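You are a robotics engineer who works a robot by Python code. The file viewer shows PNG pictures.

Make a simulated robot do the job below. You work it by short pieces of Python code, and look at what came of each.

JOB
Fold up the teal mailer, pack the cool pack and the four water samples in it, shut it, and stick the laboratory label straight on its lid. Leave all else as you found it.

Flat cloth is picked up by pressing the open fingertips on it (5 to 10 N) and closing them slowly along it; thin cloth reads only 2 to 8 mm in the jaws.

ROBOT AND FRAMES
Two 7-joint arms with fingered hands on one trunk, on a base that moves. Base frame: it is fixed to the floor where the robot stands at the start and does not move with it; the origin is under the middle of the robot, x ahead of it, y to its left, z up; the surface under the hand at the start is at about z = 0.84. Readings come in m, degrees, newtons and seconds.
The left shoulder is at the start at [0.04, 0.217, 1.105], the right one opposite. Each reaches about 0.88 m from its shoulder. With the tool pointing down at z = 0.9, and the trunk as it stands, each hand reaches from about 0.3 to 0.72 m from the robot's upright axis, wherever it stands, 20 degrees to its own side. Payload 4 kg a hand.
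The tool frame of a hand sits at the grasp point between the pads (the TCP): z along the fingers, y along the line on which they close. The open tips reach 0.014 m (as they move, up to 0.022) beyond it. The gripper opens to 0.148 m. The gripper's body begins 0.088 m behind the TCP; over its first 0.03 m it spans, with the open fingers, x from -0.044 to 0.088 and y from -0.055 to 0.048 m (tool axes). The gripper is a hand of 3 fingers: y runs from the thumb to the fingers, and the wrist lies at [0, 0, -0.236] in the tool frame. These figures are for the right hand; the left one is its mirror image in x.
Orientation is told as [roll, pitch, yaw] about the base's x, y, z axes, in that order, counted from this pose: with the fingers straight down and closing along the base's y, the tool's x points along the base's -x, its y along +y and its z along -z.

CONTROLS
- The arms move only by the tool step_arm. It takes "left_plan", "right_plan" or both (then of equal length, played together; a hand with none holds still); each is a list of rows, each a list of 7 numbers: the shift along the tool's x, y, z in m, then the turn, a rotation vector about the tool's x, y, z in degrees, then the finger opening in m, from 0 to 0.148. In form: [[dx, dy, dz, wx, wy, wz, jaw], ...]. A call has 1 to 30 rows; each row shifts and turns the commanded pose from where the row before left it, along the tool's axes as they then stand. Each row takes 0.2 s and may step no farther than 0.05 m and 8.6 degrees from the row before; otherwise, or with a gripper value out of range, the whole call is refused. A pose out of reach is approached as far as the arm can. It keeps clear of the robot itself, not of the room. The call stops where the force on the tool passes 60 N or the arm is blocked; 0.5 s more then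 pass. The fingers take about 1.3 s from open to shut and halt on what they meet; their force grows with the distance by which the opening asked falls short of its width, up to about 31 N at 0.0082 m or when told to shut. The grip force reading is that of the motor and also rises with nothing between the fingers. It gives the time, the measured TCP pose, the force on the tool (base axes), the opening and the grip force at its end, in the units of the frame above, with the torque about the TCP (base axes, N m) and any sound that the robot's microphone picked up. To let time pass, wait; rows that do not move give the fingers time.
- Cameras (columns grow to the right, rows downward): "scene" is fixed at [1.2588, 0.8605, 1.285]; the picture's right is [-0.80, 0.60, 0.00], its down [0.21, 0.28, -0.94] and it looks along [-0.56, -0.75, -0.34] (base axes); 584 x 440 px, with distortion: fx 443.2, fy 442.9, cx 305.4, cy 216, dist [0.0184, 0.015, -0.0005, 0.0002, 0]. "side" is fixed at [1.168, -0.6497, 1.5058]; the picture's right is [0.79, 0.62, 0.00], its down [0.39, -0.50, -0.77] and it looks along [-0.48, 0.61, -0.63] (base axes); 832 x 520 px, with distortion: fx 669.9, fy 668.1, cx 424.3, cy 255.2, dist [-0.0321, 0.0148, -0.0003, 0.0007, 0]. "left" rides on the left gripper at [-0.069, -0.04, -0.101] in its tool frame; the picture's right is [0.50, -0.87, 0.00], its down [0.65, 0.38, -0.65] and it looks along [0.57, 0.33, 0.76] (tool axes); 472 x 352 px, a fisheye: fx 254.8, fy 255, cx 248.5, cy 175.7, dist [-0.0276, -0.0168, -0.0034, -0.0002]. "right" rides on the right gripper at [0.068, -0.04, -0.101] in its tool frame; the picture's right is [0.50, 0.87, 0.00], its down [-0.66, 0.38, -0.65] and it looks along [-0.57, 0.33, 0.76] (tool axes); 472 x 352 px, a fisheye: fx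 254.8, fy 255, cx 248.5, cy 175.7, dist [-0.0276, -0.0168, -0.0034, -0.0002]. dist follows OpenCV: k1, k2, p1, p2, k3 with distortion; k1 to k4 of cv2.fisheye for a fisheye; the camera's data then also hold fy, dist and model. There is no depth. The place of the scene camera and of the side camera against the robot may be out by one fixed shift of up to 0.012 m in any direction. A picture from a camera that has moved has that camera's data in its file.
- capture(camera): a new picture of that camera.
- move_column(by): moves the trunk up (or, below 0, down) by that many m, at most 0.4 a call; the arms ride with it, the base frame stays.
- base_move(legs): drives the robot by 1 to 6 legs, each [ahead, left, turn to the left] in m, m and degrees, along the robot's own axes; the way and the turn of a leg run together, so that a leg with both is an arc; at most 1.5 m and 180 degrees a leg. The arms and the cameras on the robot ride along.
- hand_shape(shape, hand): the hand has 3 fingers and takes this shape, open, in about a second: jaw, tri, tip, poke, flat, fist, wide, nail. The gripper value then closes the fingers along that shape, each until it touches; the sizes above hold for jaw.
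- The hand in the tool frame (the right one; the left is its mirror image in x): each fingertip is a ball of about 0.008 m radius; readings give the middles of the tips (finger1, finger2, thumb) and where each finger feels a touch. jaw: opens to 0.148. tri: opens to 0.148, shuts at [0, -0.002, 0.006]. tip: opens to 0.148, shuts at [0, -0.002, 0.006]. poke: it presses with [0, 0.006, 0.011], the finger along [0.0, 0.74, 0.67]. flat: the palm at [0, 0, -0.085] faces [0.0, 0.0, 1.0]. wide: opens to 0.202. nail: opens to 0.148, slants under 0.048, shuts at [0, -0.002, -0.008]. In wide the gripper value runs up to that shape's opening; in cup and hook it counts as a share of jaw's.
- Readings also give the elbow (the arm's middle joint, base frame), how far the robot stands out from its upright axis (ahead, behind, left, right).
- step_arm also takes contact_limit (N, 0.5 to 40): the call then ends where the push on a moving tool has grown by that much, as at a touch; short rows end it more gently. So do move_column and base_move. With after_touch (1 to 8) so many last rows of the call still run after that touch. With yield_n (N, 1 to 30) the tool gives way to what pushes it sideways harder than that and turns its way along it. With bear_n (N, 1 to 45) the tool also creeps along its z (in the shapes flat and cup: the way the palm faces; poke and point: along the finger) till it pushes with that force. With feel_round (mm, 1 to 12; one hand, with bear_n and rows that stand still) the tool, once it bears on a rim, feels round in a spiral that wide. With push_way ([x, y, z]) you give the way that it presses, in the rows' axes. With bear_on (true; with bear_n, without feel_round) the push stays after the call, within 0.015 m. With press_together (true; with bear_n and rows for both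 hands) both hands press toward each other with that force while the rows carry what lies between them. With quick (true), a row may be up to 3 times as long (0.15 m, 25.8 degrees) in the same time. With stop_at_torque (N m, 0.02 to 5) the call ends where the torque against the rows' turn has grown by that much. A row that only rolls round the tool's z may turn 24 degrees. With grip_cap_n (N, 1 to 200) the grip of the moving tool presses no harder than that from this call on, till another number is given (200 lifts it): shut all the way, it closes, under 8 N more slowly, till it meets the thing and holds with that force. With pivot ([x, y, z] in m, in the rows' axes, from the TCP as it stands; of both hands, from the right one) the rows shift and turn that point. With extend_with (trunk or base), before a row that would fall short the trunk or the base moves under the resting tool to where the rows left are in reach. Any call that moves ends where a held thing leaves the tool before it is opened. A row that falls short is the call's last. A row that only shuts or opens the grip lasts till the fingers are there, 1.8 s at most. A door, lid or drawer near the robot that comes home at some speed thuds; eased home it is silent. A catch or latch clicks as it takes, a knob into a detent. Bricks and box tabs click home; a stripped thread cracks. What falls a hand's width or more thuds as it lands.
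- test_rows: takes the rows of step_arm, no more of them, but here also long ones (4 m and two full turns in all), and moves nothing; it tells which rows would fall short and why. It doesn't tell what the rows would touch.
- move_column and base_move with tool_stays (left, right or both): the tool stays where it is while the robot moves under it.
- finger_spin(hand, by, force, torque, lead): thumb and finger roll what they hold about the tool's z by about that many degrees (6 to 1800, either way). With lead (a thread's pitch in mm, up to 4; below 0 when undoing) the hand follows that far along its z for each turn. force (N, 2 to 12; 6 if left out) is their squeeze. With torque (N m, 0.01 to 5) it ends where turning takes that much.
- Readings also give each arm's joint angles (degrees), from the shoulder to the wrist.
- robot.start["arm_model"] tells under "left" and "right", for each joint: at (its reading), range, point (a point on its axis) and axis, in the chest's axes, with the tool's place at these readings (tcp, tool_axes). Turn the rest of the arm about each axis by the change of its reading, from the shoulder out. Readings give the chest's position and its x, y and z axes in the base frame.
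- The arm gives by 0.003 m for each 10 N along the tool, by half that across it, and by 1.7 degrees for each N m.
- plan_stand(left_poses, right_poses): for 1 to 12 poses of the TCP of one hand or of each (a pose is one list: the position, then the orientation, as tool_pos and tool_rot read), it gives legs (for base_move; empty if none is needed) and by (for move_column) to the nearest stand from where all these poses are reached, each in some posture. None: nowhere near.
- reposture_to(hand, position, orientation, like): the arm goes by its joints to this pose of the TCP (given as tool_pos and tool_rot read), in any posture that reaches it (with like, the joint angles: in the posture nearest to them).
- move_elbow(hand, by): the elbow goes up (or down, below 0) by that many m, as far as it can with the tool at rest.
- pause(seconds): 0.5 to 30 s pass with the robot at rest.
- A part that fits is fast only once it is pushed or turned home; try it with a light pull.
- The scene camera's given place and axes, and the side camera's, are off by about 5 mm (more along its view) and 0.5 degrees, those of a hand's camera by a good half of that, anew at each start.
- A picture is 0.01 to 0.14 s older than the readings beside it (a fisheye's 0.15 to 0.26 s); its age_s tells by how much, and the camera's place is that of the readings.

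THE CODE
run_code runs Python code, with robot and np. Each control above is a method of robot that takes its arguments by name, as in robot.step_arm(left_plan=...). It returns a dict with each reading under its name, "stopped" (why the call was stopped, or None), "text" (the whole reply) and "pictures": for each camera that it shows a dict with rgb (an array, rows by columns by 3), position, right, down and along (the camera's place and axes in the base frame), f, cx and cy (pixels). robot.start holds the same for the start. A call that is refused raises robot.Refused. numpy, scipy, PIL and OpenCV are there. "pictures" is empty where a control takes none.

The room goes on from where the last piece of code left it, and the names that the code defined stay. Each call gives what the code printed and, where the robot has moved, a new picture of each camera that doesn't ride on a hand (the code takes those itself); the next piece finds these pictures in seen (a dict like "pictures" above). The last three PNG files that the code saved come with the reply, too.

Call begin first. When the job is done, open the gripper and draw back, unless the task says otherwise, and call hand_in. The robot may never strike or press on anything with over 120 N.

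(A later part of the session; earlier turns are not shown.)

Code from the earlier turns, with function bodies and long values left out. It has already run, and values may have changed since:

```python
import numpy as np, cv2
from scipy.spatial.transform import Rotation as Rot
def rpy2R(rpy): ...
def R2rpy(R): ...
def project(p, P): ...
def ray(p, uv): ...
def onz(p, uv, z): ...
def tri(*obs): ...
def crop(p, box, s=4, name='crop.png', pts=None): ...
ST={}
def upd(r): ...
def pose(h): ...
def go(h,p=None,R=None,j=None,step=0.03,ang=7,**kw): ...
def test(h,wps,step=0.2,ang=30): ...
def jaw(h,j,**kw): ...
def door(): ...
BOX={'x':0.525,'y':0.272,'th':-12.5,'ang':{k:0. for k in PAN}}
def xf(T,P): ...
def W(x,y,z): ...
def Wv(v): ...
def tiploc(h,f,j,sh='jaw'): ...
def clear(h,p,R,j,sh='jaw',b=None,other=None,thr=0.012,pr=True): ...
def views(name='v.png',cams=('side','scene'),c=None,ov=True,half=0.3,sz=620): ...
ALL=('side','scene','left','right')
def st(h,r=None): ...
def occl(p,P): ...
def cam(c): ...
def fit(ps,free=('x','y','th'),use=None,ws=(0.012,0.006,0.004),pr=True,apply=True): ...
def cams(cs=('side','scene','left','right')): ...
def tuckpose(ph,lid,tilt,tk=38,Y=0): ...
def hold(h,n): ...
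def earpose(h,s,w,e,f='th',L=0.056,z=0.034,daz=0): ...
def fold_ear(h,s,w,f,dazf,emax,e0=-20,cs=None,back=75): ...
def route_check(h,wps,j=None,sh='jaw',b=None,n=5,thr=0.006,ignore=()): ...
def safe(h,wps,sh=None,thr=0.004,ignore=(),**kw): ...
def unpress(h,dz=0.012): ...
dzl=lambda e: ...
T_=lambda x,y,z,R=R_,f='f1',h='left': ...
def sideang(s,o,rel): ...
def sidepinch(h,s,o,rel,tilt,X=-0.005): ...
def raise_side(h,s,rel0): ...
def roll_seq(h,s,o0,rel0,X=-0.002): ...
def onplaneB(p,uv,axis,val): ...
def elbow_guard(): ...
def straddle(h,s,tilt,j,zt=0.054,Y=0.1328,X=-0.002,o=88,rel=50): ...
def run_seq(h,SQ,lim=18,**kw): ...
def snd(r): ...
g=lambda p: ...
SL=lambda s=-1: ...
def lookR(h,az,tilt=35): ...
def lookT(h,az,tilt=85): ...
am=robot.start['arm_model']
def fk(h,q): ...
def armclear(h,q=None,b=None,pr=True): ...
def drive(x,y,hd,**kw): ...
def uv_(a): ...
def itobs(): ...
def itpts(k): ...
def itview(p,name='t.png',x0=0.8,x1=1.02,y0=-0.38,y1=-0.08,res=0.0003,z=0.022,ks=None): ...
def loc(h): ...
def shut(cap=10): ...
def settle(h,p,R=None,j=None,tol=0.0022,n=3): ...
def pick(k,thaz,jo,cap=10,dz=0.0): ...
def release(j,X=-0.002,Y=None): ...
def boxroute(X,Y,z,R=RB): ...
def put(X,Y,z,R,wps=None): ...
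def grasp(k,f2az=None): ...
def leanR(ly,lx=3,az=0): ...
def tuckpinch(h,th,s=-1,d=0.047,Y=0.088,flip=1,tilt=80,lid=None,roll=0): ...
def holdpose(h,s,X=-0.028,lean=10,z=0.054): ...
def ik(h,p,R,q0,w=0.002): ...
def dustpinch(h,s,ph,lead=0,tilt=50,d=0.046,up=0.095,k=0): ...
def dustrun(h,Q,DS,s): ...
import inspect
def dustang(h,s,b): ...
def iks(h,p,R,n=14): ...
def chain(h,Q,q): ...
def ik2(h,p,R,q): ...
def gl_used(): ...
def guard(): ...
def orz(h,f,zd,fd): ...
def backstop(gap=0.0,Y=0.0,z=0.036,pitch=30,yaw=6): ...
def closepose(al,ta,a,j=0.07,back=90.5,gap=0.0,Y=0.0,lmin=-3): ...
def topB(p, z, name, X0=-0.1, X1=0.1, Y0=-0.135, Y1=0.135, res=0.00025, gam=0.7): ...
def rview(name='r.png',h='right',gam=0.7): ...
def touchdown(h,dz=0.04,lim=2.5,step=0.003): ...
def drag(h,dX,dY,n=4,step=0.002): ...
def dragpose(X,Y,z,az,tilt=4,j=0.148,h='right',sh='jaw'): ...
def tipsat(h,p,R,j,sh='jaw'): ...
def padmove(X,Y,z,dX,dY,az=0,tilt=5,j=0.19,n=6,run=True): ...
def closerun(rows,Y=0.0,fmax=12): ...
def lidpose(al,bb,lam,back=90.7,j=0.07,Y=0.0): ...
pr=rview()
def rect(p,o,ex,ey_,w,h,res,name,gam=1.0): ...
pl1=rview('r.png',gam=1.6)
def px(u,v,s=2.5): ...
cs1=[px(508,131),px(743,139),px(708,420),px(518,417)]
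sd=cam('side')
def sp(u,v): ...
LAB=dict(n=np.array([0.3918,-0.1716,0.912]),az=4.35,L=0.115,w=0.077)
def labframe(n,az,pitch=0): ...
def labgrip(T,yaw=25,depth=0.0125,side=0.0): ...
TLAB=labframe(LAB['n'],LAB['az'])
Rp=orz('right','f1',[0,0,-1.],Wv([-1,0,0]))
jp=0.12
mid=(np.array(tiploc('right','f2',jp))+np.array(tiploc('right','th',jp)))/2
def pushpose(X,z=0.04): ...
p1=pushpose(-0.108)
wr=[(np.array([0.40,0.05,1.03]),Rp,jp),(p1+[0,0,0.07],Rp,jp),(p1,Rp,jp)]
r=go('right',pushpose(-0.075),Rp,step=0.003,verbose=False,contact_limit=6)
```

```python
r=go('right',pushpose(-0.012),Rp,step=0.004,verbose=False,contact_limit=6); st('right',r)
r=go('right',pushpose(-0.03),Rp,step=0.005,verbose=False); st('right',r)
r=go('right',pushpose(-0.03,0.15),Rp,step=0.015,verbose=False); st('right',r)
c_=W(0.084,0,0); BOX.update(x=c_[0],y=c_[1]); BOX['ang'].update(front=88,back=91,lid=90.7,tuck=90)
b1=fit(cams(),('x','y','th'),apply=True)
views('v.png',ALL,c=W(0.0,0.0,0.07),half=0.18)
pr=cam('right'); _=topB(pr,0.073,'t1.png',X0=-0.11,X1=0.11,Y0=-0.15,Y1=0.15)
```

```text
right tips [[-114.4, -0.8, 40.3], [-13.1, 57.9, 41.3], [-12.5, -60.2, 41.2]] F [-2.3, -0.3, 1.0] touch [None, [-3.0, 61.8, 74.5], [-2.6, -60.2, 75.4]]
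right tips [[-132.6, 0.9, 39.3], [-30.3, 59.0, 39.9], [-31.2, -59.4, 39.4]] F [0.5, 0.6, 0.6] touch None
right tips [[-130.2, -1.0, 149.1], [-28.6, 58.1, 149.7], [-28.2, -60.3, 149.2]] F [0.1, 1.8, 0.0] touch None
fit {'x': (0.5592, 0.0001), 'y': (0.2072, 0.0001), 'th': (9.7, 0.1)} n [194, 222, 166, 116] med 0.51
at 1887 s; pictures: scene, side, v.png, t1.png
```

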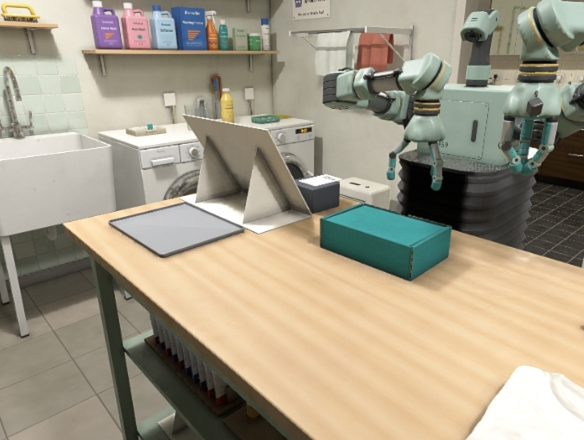

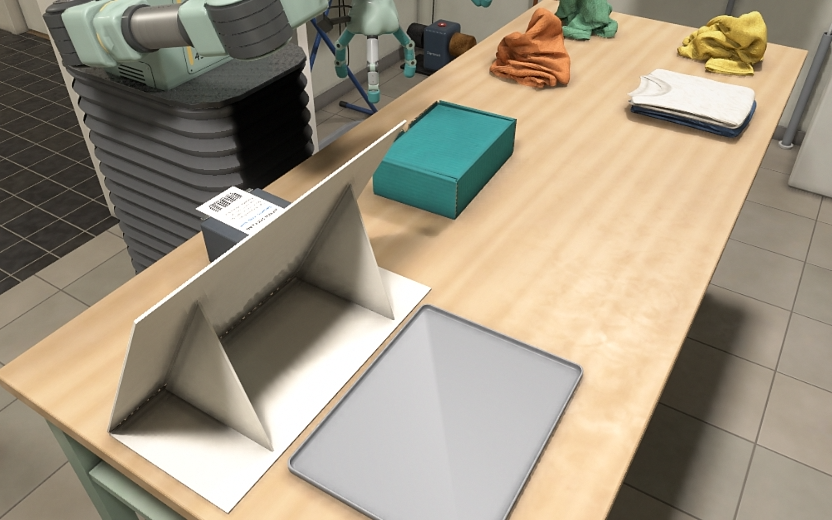

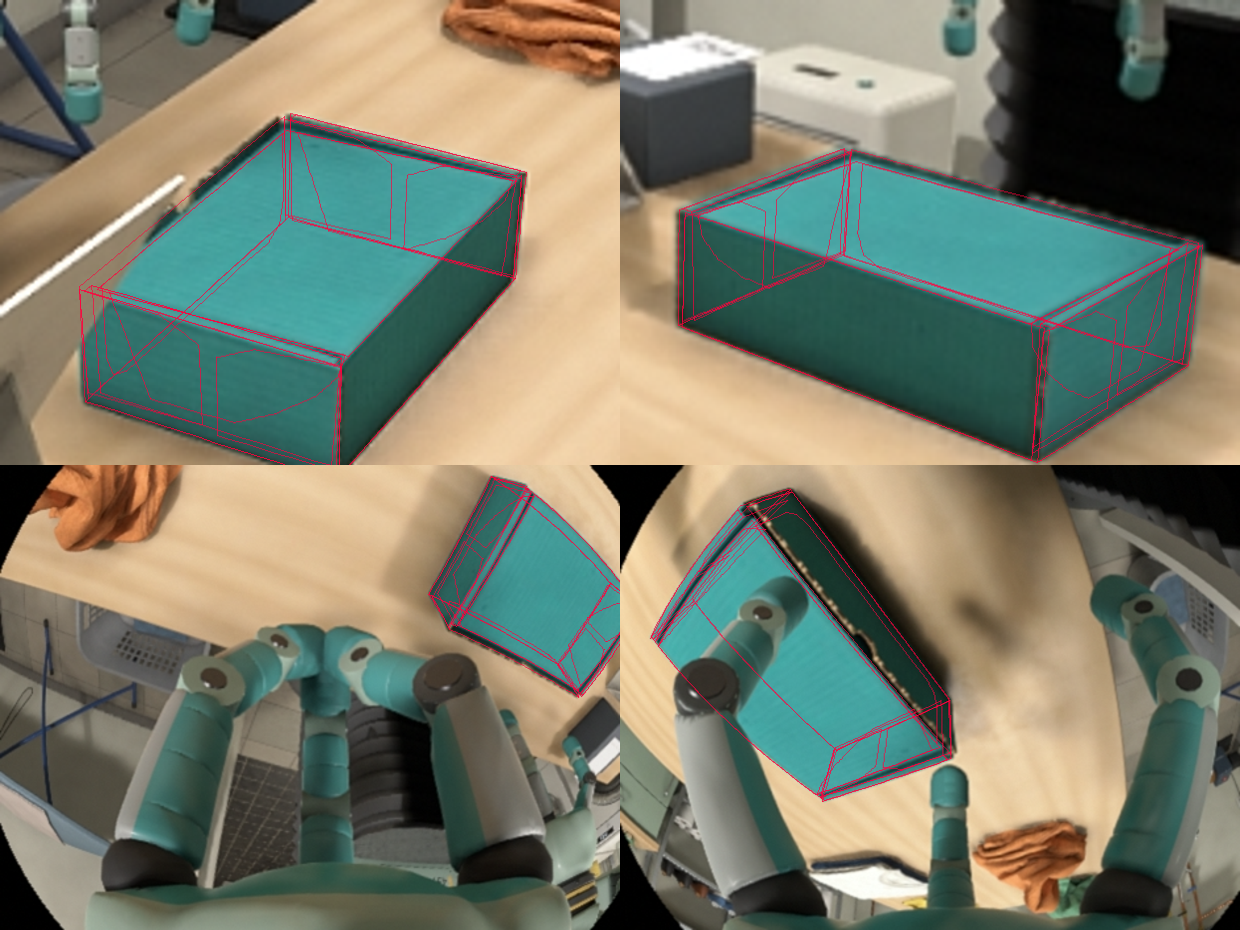

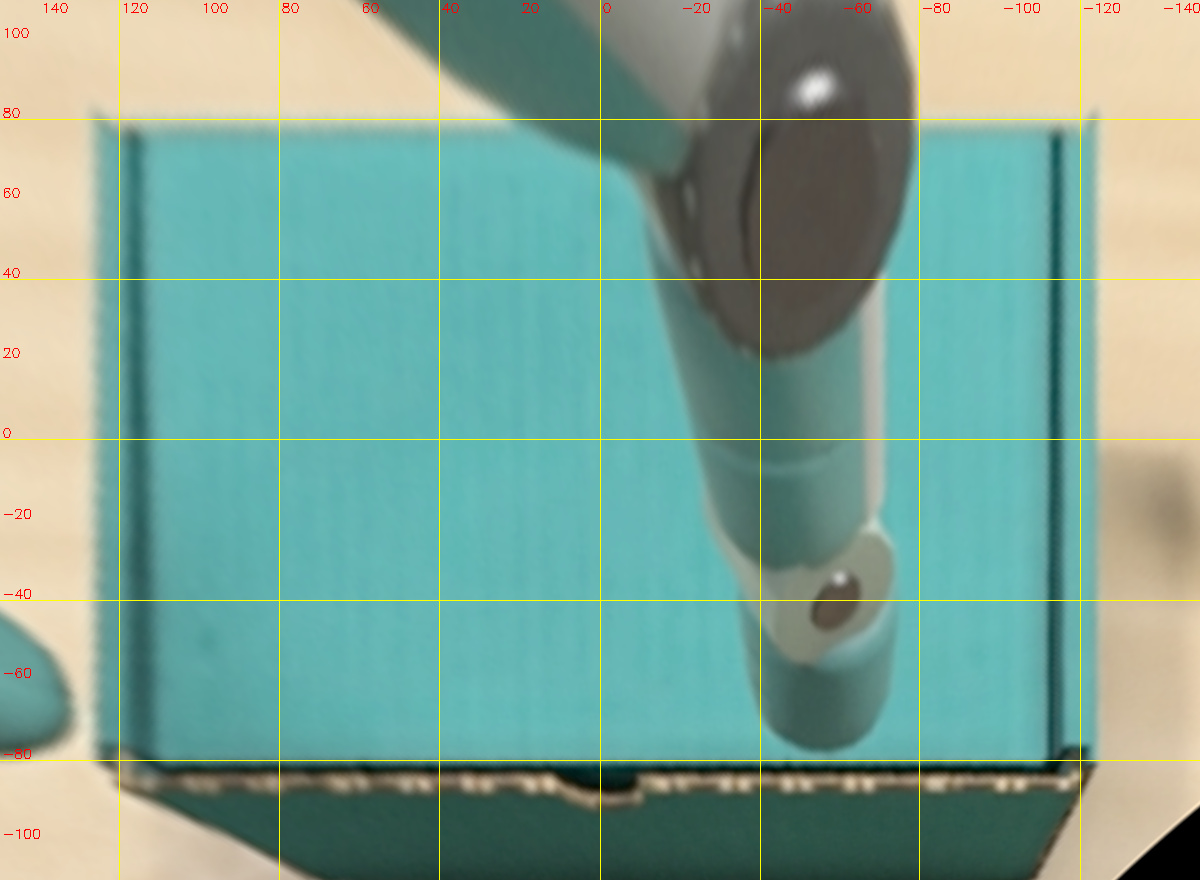

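```python
guard()
BOX['ang'].update(front=85.5)
r=upd(robot.move_column(by=0.15)); print(r['stopped'],ST['chest position'],door())
YAW=35
TLAB=labframe(LAB['n'],LAB['az']); pg,Rg=labgrip(TLAB,YAW)
ppre=pg-Rg[:,2]*0.045
def layT(pitch,h=0.0,dX=0,dY=0,dth=0):
    # far edge of the label at its target, h above the lid
    far=W(0.0575+dX,-0.0193+dY,0.0752+h); T=labframe(far,BOX['th']+dth,pitch); T[:3,3]=far-T[:3,0]*0.115; return T
pp,Rpp=labgrip(layT(25),YAW); print(pp,R2rpy(Rpp),pp-0.236*Rpp[:,2]); clear('right',pp,Rpp,0.0,thr=0.03); clear('right',pp,Rpp,0.02,thr=0.03)
clear('right',pg,Rg,0.03,thr=0.03); clear('right',ppre,Rg,0.03,thr=0.03)
test('right',[(np.array([0.42,-0.15,1.12]),pose('right')[1]),(np.array([0.40,-0.22,1.08]),Rg),(ppre+[0,0,0.05],Rg),(ppre,Rg),(pg,Rg),(pg+[-0.02,0,0.08],Rg),(pp+[0,0,0.05],Rpp),(pp,Rpp)])
print(ST['right_joint angles'])
```

```text
None [0.0234, 0.0576, 1.2558] 0.141
[0.5244 0.1782 0.9614] [-62.4317  41.5808 156.5104] [0.3745 0.0152 1.0431]
  clear front:12(f2p) lid:17(f2p) tuck:17(f2p)
  clear front:4(f2p) lid:12(f2p) tuck:12(f2p)
  clear table:10(f2p) disp:-21(f2d)
  clear table:27(f2m) disp:11(f1d)
right test: right hand would fall short: row 4, 5, 6, 7, 8, 9, 10, 11, 12, 13, 14, 15 (row 4: joint 4 at its end (1 is at the shoulder); short by 0.013 m and 25.0 degrees; another posture of the arm reaches the last pose; with extend_with the robot looks for a place from which the rows are in reach)
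right fingertips at the last pose, as now bent (base frame): [[0.58, 0.142, 0.977], [0.499, 0.177, 0.899], [0.503, 0.226, 1.006]]
[101.3, 2.2, -80.1, 95.4, -120.7, 123.3, 110.0]
at 1892 s; pictures: scene, side
```

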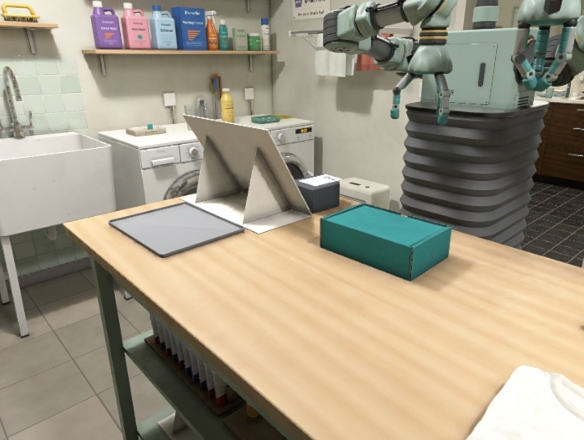

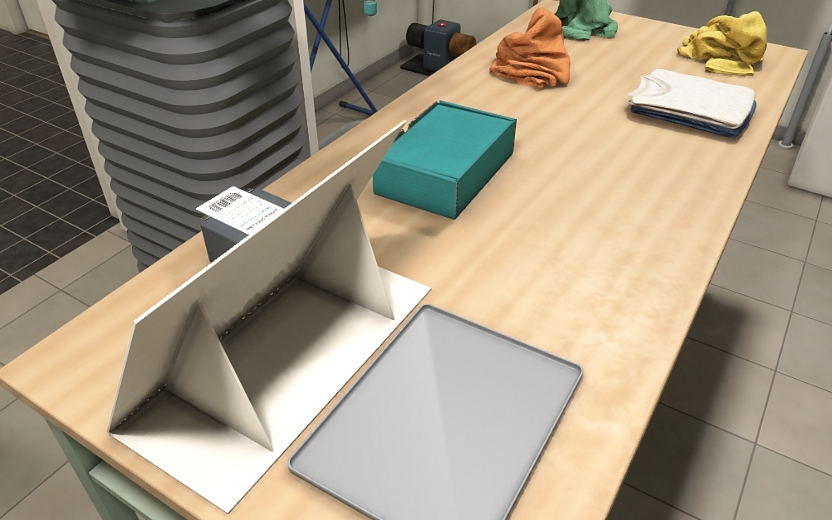

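```python
def interp(wps,n=4):
    out=[wps[0]]
    for (a,Ra),(b,Rb_) in zip(wps[:-1],wps[1:]):
        rv=Rot.from_matrix(Ra.T@Rb_).as_rotvec()
        for t in np.linspace(0,1,n+1)[1:]: out.append((a*(1-t)+b*t,Ra@Rot.from_rotvec(rv*t).as_matrix()))
    return out
rgR=np.array(am['right']['range'])
seq=interp([(ppre,Rg),(pg,Rg),(pg+[-0.005,0,0.06],Rg),(np.array([0.48,0.02,1.02]),Rpp),(pp+[0,0,0.04],Rpp),(pp,Rpp)],3)
sols=iks('right',ppre,Rg,24); done=[]
for m_,q in sols:
    if any(np.abs(np.array(q)-d_).max()<30 for d_ in done): continue
    done.append(np.array(q)); q_=np.array(q,float); worst=99; emax=0
    for p_,R_ in seq:
        q_,e=ik2('right',p_,R_,q_); worst=min(worst,np.min(np.minimum(q_-rgR[:,0],rgR[:,1]-q_))); emax=max(emax,e)
    print(q,'->',np.round(q_).astype(int).tolist(),'margin',round(worst),'err',emax)
```

```text
[15, 78, -94, 114, -90, -76, -67] -> [65, 27, -103, 116, 3, -62, -120] margin 3 err 0
[14, 78, -93, 114, 48, 75, 71] -> [72, 26, -111, 116, 146, 65, 35] margin 3 err 0
[-21, 75, -51, 114, -101, -63, -66] -> [65, 28, -102, 116, 3, -62, -121] margin 3 err 0
[-34, 11, 32, 114, 135, -65, 46] -> [8, -7, -19, 116, 39, -71, 134] margin 3 err 0
[-46, 50, -2, 114, 8, 36, 127] -> [8, -7, -20, 116, 39, -71, 134] margin 3 err 0
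[53, 72, -142, 114, -76, -93, -65] -> [65, 27, -103, 116, 3, -62, -120] margin 3 err 0
[148, 108, 144, 114, -108, -57, -64] -> [167, 144, 144, 130, -26, -16, -169] margin 3 err 20.641
[-26, 1, 44, 114, -97, 84, -169] -> [9, 0, -19, 112, -161, 60, -87] margin 3 err 3.709
[-46, 48, 1, 114, -161, -35, -28] -> [64, 28, -102, 116, 3, -62, -121] margin 3 err 0
at 1892 s; pictures: none, as the robot has not moved
```

```python
pR,RR=pose('right')
pA=np.array([0.42,-0.36,1.12])
tail=[(ppre+[0,-0.02,0.06],Rg),(ppre,Rg),(pg,Rg),(pg+[-0.005,0,0.06],Rg),(np.array([0.46,-0.05,1.0]),Rg),(np.array([0.53,0.08,1.02]),Rpp),(pp+[0,0,0.04],Rpp),(pp,Rpp)]
for nm_,head in (('a',[(pA,RR),(pA,Rg)]),('b',[(pA,RR),(pA,rpy2R([0,0,10])),(pA,Rg)]),('c',[(np.array([0.42,-0.42,1.10]),RR),(np.array([0.44,-0.42,1.08]),Rg)])):
    print(nm_); test('right',head+tail)
print(R2rpy(RR), np.degrees(Rot.from_matrix(RR.T@Rg).magnitude()))
```

```text
a
right test: right hand would fall short: row 5, 6, 7, 8, 9, 10, 11, 12, 13, 14, 15, 16, 17, 18 (row 5: joint 4 at its end (1 is at the shoulder); short by 0.001 m and 3.0 degrees; another posture of the arm reaches the last pose; with extend_with the robot looks for a place from which the rows are in reach)
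right fingertips at the last pose, as now bent (base frame): [[0.58, 0.142, 0.978], [0.499, 0.177, 0.899], [0.503, 0.226, 1.006]]
b
right test: right hand would fall short: row 6, 7, 8, 9, 10, 11, 12, 13, 14, 15, 16, 17, 18, 19 (row 6: joint 4 at its end (1 is at the shoulder); short by 0.002 m and 11.0 degrees; another posture of the arm reaches the last pose; with extend_with the robot looks for a place from which the rows are in reach)
right fingertips at the last pose, as now bent (base frame): [[0.579, 0.142, 0.977], [0.498, 0.177, 0.899], [0.503, 0.226, 1.006]]
c
right test: every row is in reach
right fingertips at the last pose, as now bent (base frame): [[0.58, 0.142, 0.978], [0.499, 0.177, 0.9], [0.503, 0.226, 1.007]]
[-0.3  0.2 39.7] 158.49366906302154
at 1895 s; pictures: scene, side
```

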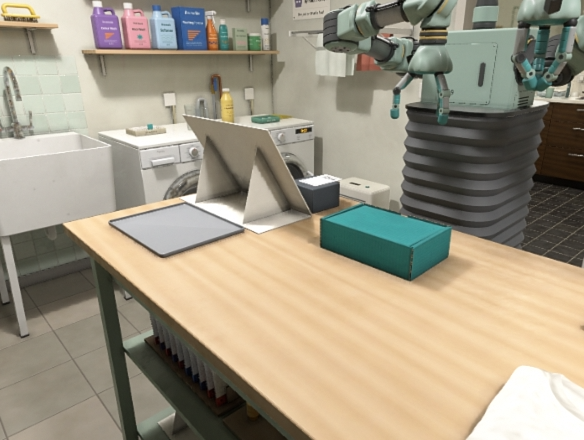

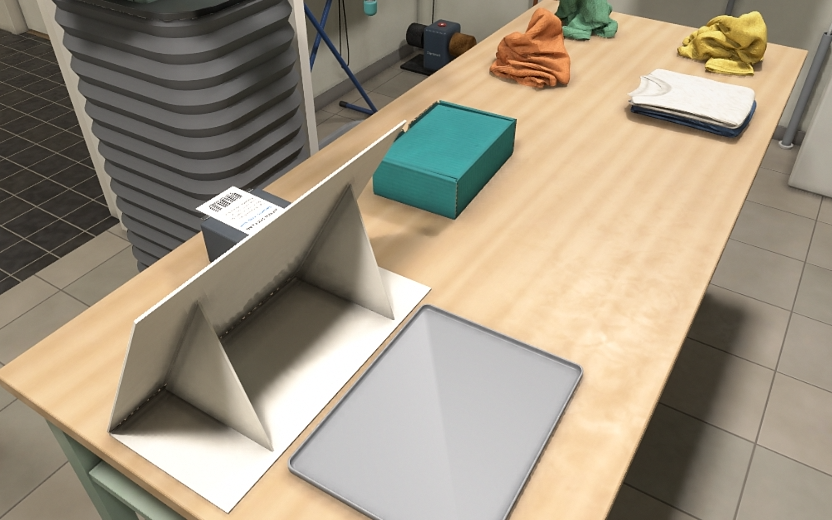

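```python
guard()
safe('right',[(np.array([0.42,-0.42,1.10]),RR,0.03)]); armclear('right'); print(ST['right_joint angles'],ST['right_elbow'])
safe('right',[(np.array([0.44,-0.42,1.08]),Rg,0.03)]); armclear('right'); print(ST['right_joint angles'],ST['right_elbow'],ST['stands out'])
test('right',tail)
```

```text
route 
  arm right {}
[105.1, 89.9, -89.7, 108.8, -133.3, 131.6, 29.1] [0.1628, -0.5117, 1.2622]
  route 
  arm right {}
[79.0, 108.0, -119.2, 95.6, -129.5, -67.3, -1.1] [0.0422, -0.5185, 1.2595] [0.591, 0.276, 0.54, 0.709]
right test: every row is in reach
right fingertips at the last pose, as now bent (base frame): [[0.548, 0.168, 0.966], [0.521, 0.18, 0.94], [0.522, 0.197, 0.976]]
at 1908 s; pictures: scene, side
```

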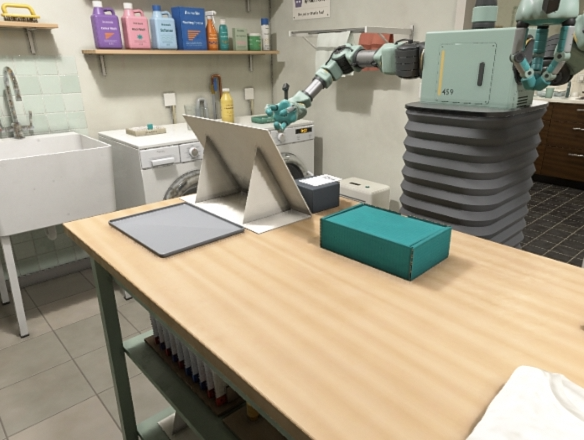

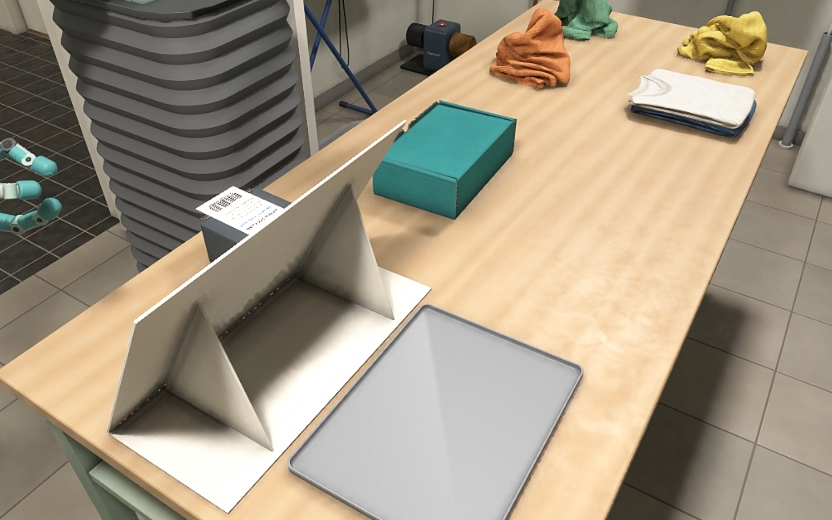

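```python
safe('right',[(np.array([0.39,-0.30,1.0]),Rg,0.03),(ppre+[0,-0.01,0.04],Rg,0.03),(ppre,Rg,0.026)]); armclear('right'); print(ST['right_joint angles'],ST['right_elbow'])
print(settle('right',ppre,Rg,tol=0.0015))
pr=rview(gam=1.3); sd=cam('side'); crop(sd,(130,150,310,280),6,'crop.png'); print(np.array(pose('right')[0])+ (pose('right')[1]@np.array(ST['right_fingertips']).T).T)
```

```text
route disp:11(f1d)
  arm right {}
[39.6, 75.9, -123.8, 114.7, -82.0, -84.9, -66.9] [0.1885, -0.4918, 1.1557]
[ 0.2  1.1 -0.6]
[[ 0.3811 -0.2142  0.9266]
 [ 0.3692 -0.1994  0.8935]
 [ 0.3571 -0.1863  0.9266]]
at 1916 s; pictures: scene, side, r.png, crop.png
```

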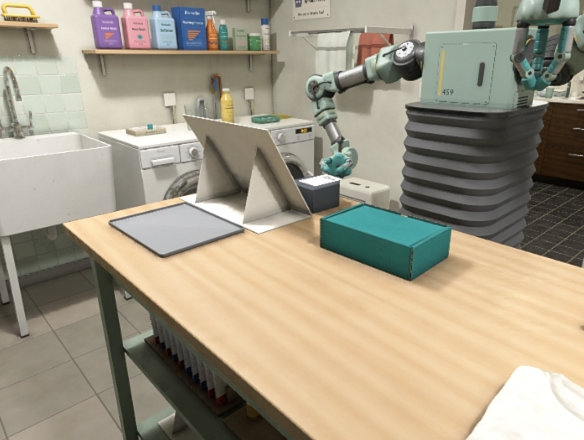

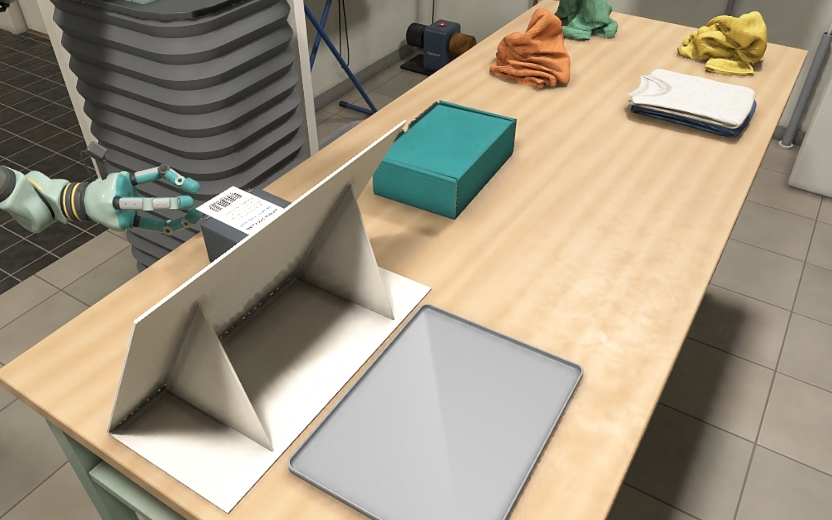

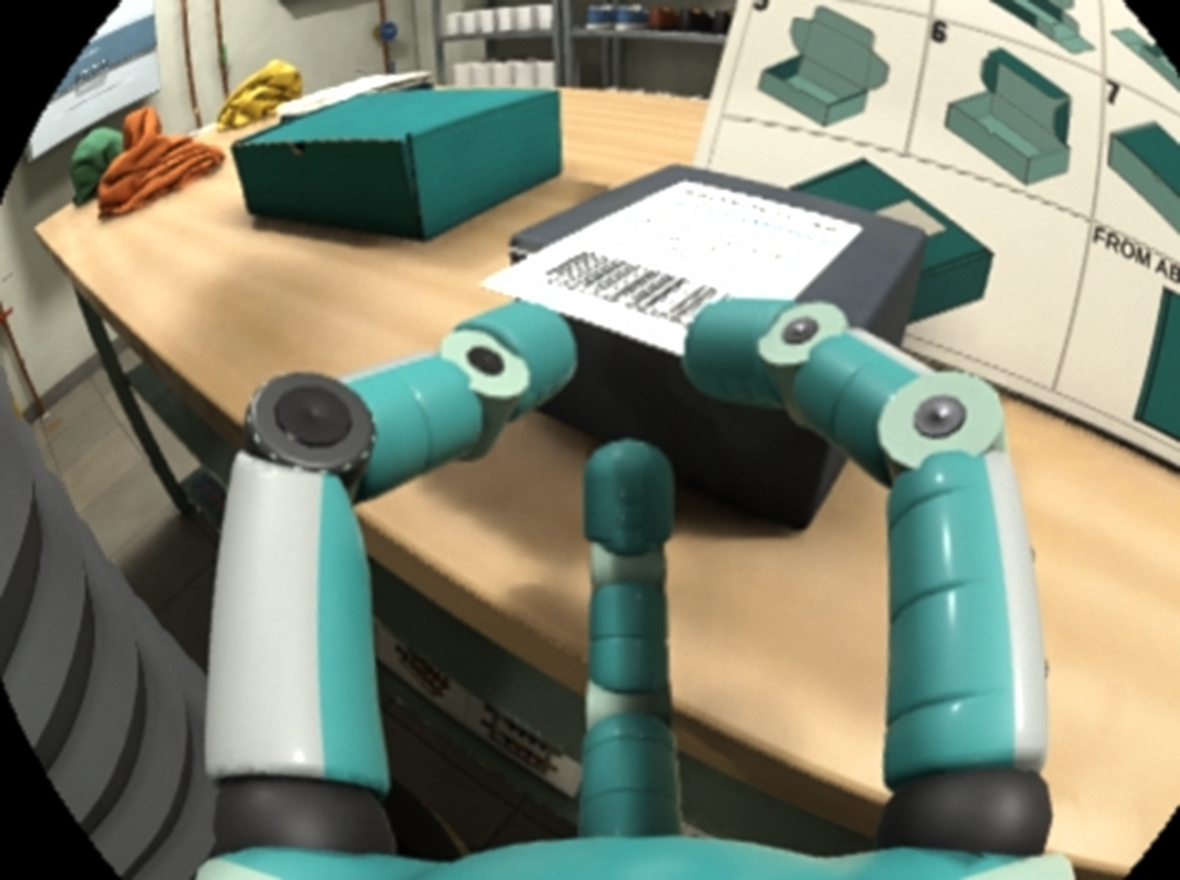

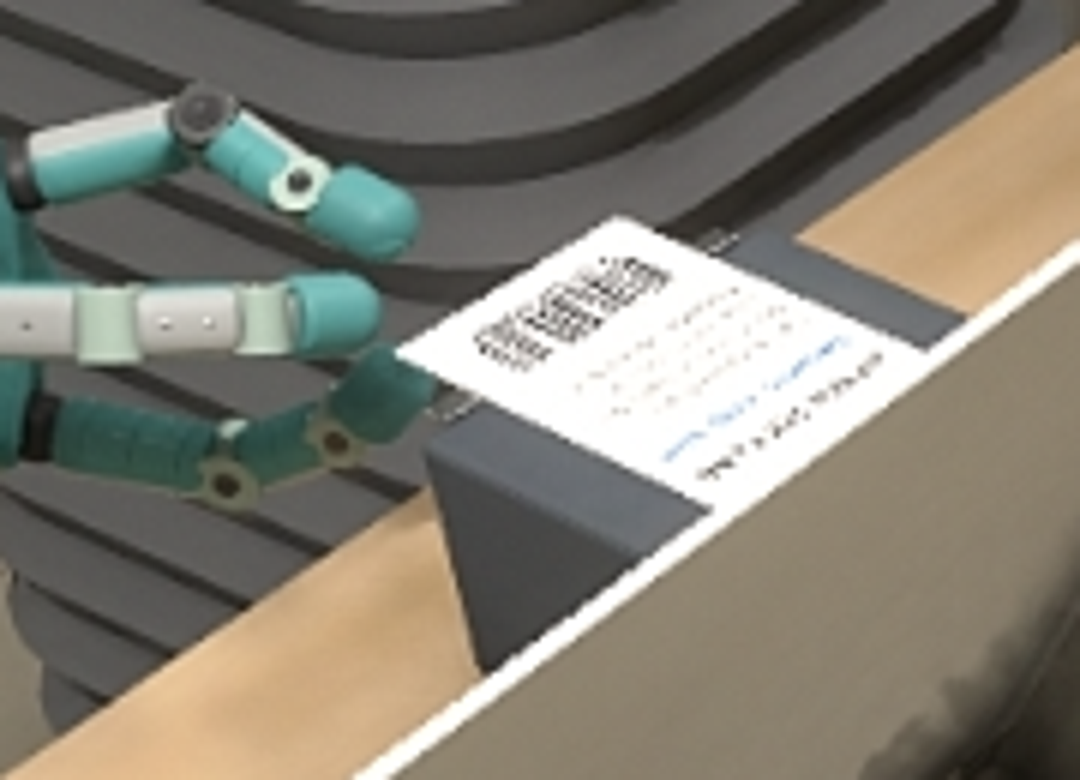

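```python
for a_,b_ in ((cs1[1],px(481,286)),(cs1[2],px(685,180)),(cs1[3],px(862,226))): print(tri((pl1,a_),(pr,b_)))
def sp2(u,v): return (130+(u+0.5)/6-0.5,150+(v+0.5)/6-0.5)
print(tri((pr,px(481,286)),(sd,sp2(620,214))))
print([np.round(np.array(project(sd,np.array([t_])))[0],1) for t_ in np.array(pose('right')[0])+ (pose('right')[1]@np.array(ST['right_fingertips']).T).T], sp2(355,312),sp2(405,378),sp2(388,222))
```

```text
(array([ 0.3888, -0.1336,  0.9122]), [0.1607798533515103, 0.25355466537014976])
(array([ 0.5028, -0.1253,  0.9139]), [0.5547963984423115, 0.5868536507474408])
(array([ 0.5077, -0.2016,  0.9147]), [0.16711425985299733, 0.17261809953040566])
(array([ 0.3889, -0.1327,  0.913 ]), [1.7377519880109342, 0.7876369352160362])
[array([184.9, 199.8]), array([192.8, 210.5]), array([190.5, 186.3])] (188.75, 201.58333333333334) (197.08333333333331, 212.58333333333334) (194.25, 186.58333333333334)
at 1916 s; pictures: none, as the robot has not moved
```

```python
LAB['n']=np.array([0.3917,-0.1716,0.913]); TLAB=labframe(LAB['n'],LAB['az']); pg,Rg=labgrip(TLAB,YAW,depth=0.012)
r=go('right',pg-Rg[:,2]*0.035+[0,0,0.004],Rg,step=0.005,verbose=False)
r=go('right',pg+[0,0,0.004],Rg,step=0.004,verbose=False,contact_limit=2.5); print(r['stopped'],r.get('right_touch'))
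r=go('right',pg,Rg,step=0.002,verbose=False); print(settle('right',pg,Rg,tol=0.0015),r.get('right_touch'))
def wtips(h): return np.round(np.array(pose(h)[0])+(pose(h)[1]@np.array(ST[h+'_fingertips']).T).T,4)
print(wtips('right'))
rview('r0.png',gam=1.3)
r=jaw('right',0.0,grip_cap_n=14); print(r.get('right_touch'),wtips('right'),r.get('heard'))
pr=rview(gam=1.3); sd=cam('side'); crop(sd,(130,150,310,280),6,'crop.png')
```

```text
None None
[ 0.  -1.1  1. ] None
[[ 0.4159 -0.1835  0.9238]
 [ 0.4036 -0.169   0.8906]
 [ 0.3917 -0.1557  0.9238]]
   right_touch [[0.0063, 0.0083, 0.0071], None, None]
right pos [0.3999, -0.1743, 0.9142] rot [-89.4, 60.0, 130.3] F [0.5, -0.5, 2.0] w 0.0109 g 0.1
[[0.0063, 0.0083, 0.0071], None, None] [[ 0.4119 -0.1774  0.9224]
 [ 0.405  -0.1714  0.9044]
 [ 0.3938 -0.158   0.9246]] None
at 1927 s; pictures: scene, side, r0.png, r.png, crop.png
```

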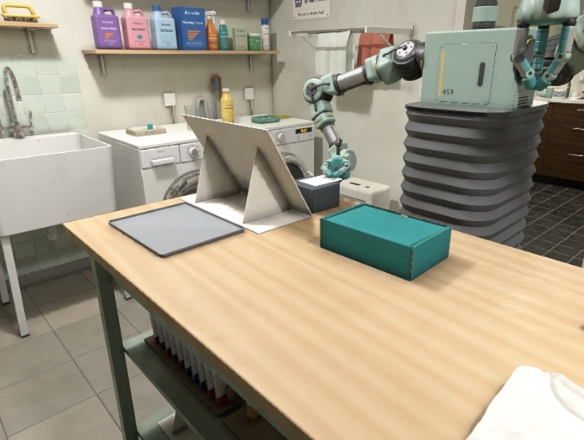

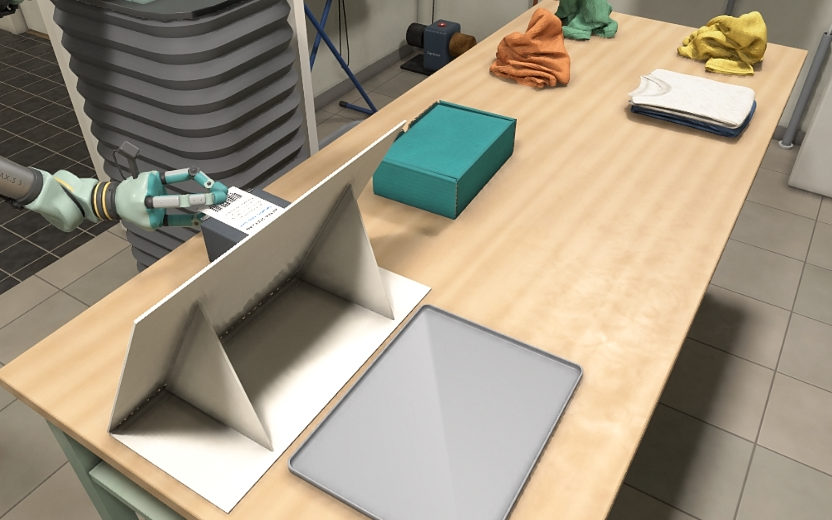

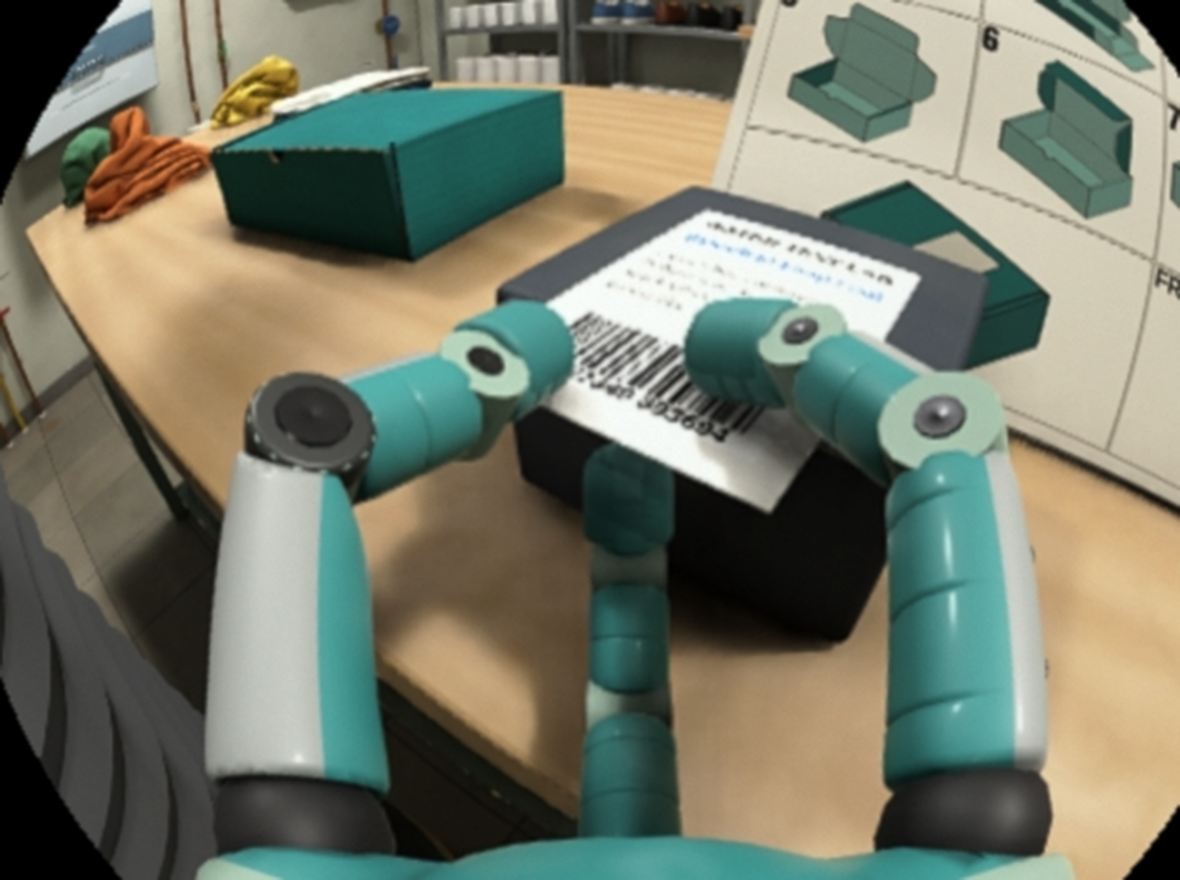

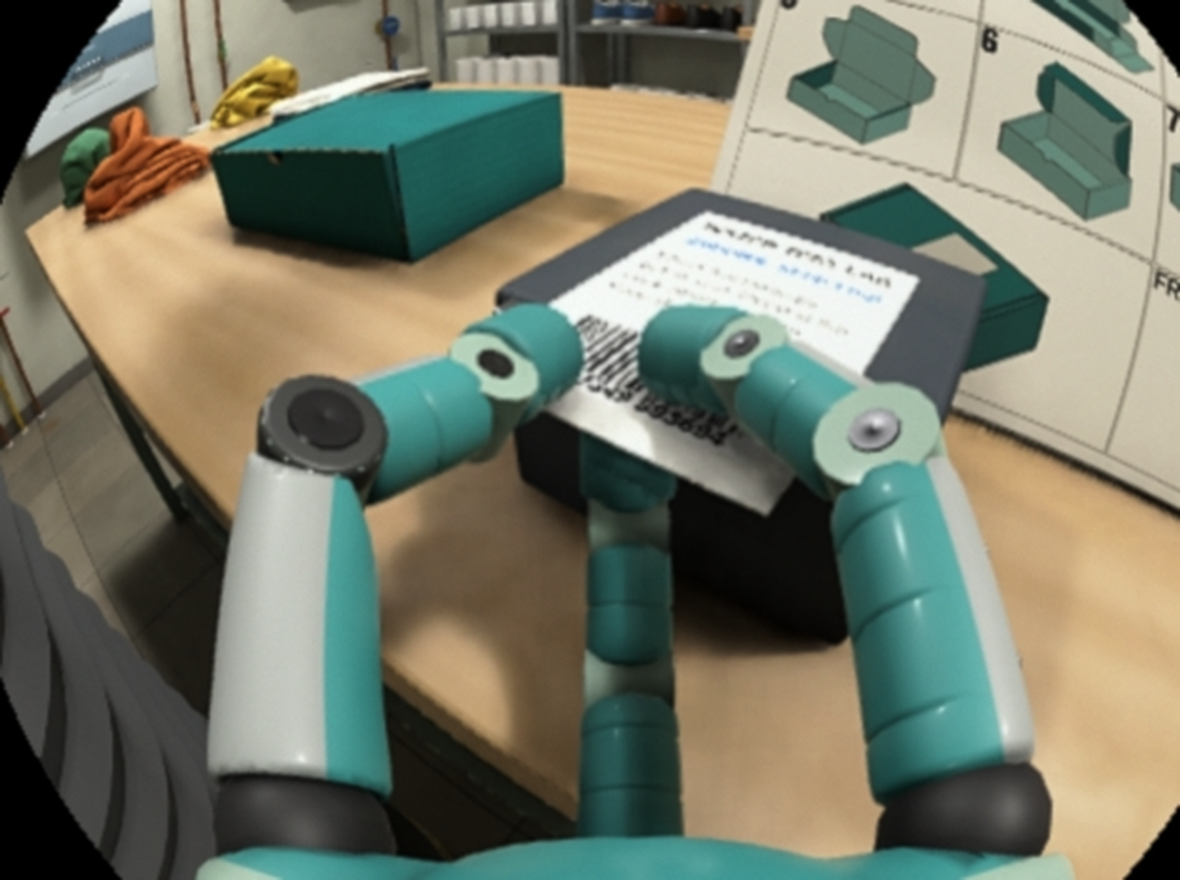

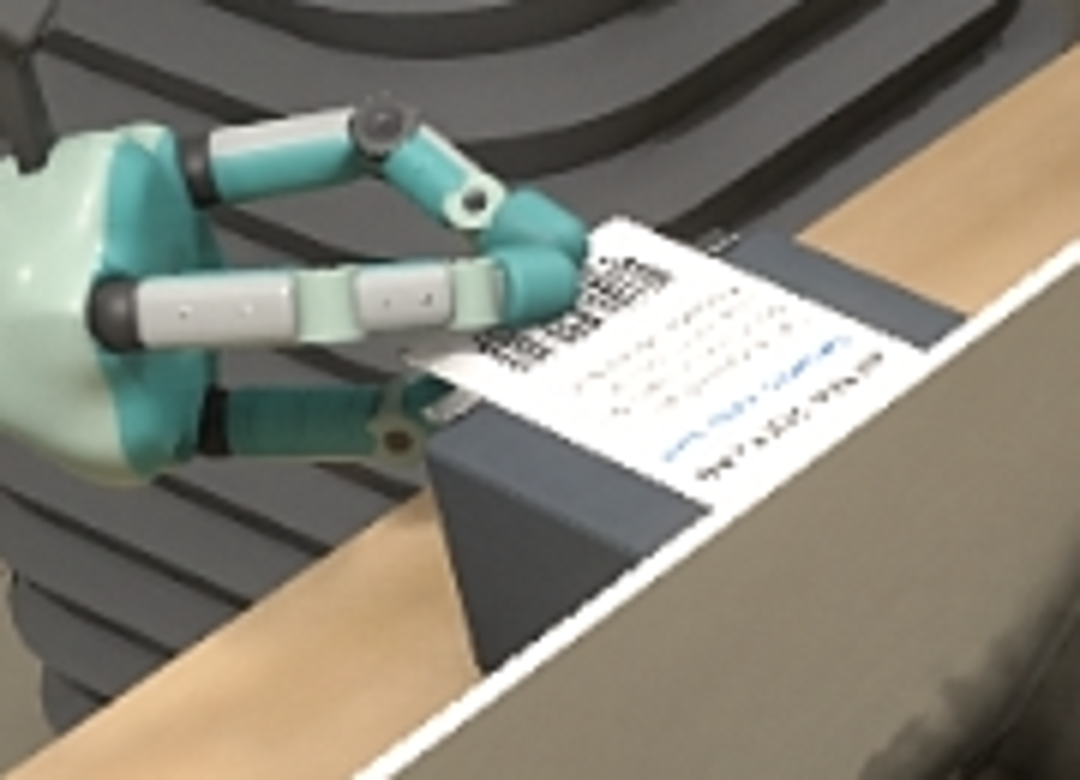

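```python
r=jaw('right',0.02)
pg2=pg+[0.001,0,0.0022]
r=go('right',pg2,Rg,step=0.002,verbose=False); print(settle('right',pg2,Rg,tol=0.0015),r.get('right_touch'),wtips('right'))
r=jaw('right',0.0,grip_cap_n=14); print(r.get('right_touch'),wtips('right'),r.get('heard'))
r=upd(robot.step_arm(right_plan=[[0,0,0,0,0,0,0.0]]*8)); print(r.get('right_touch'),wtips('right'),ST['right_gripper_width'],ST['right_gripper_force'],ST['right_contact_force'],r.get('heard'))
pr=rview(gam=1.3); sd=cam('side'); crop(sd,(130,150,310,280),6,'crop.png')
```

```text
right pos [0.3989, -0.1729, 0.9158] rot [-89.4, 60.0, 130.0] F [-0.6, -0.9, 0.1] w 0.0199 g 0.1
[-0.9 -0.2  0.9] None [[ 0.416  -0.183   0.9252]
 [ 0.4062 -0.17    0.897 ]
 [ 0.3967 -0.1591  0.925 ]]
   right_touch [[0.0018, 0.0011, 0.0062], [-0.002, 0.0013, 0.0063], [-0.001, -0.0037, 0.0049]]
right pos [0.4018, -0.1736, 0.9174] rot [-90.4, 59.8, 128.8] F [0.4, 1.2, 0.9] w 0.001 g 11.0
[[0.0018, 0.0011, 0.0062], [-0.002, 0.0013, 0.0063], [-0.001, -0.0037, 0.0049]] [[ 0.4087 -0.1746  0.9216]
 [ 0.4065 -0.17    0.9091]
 [ 0.4024 -0.1649  0.9219]] None
[[0.0027, 0.0, 0.0056], [-0.0025, 0.0006, 0.0057], [-0.0009, -0.0038, 0.0042]] [[ 0.4087 -0.1743  0.9217]
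 [ 0.4053 -0.1695  0.9096]
 [ 0.4021 -0.1658  0.9212]] 0.001 14.2 [1.0, 1.2, 2.3] None
at 1938 s; pictures: scene, side, r.png, crop.png
```

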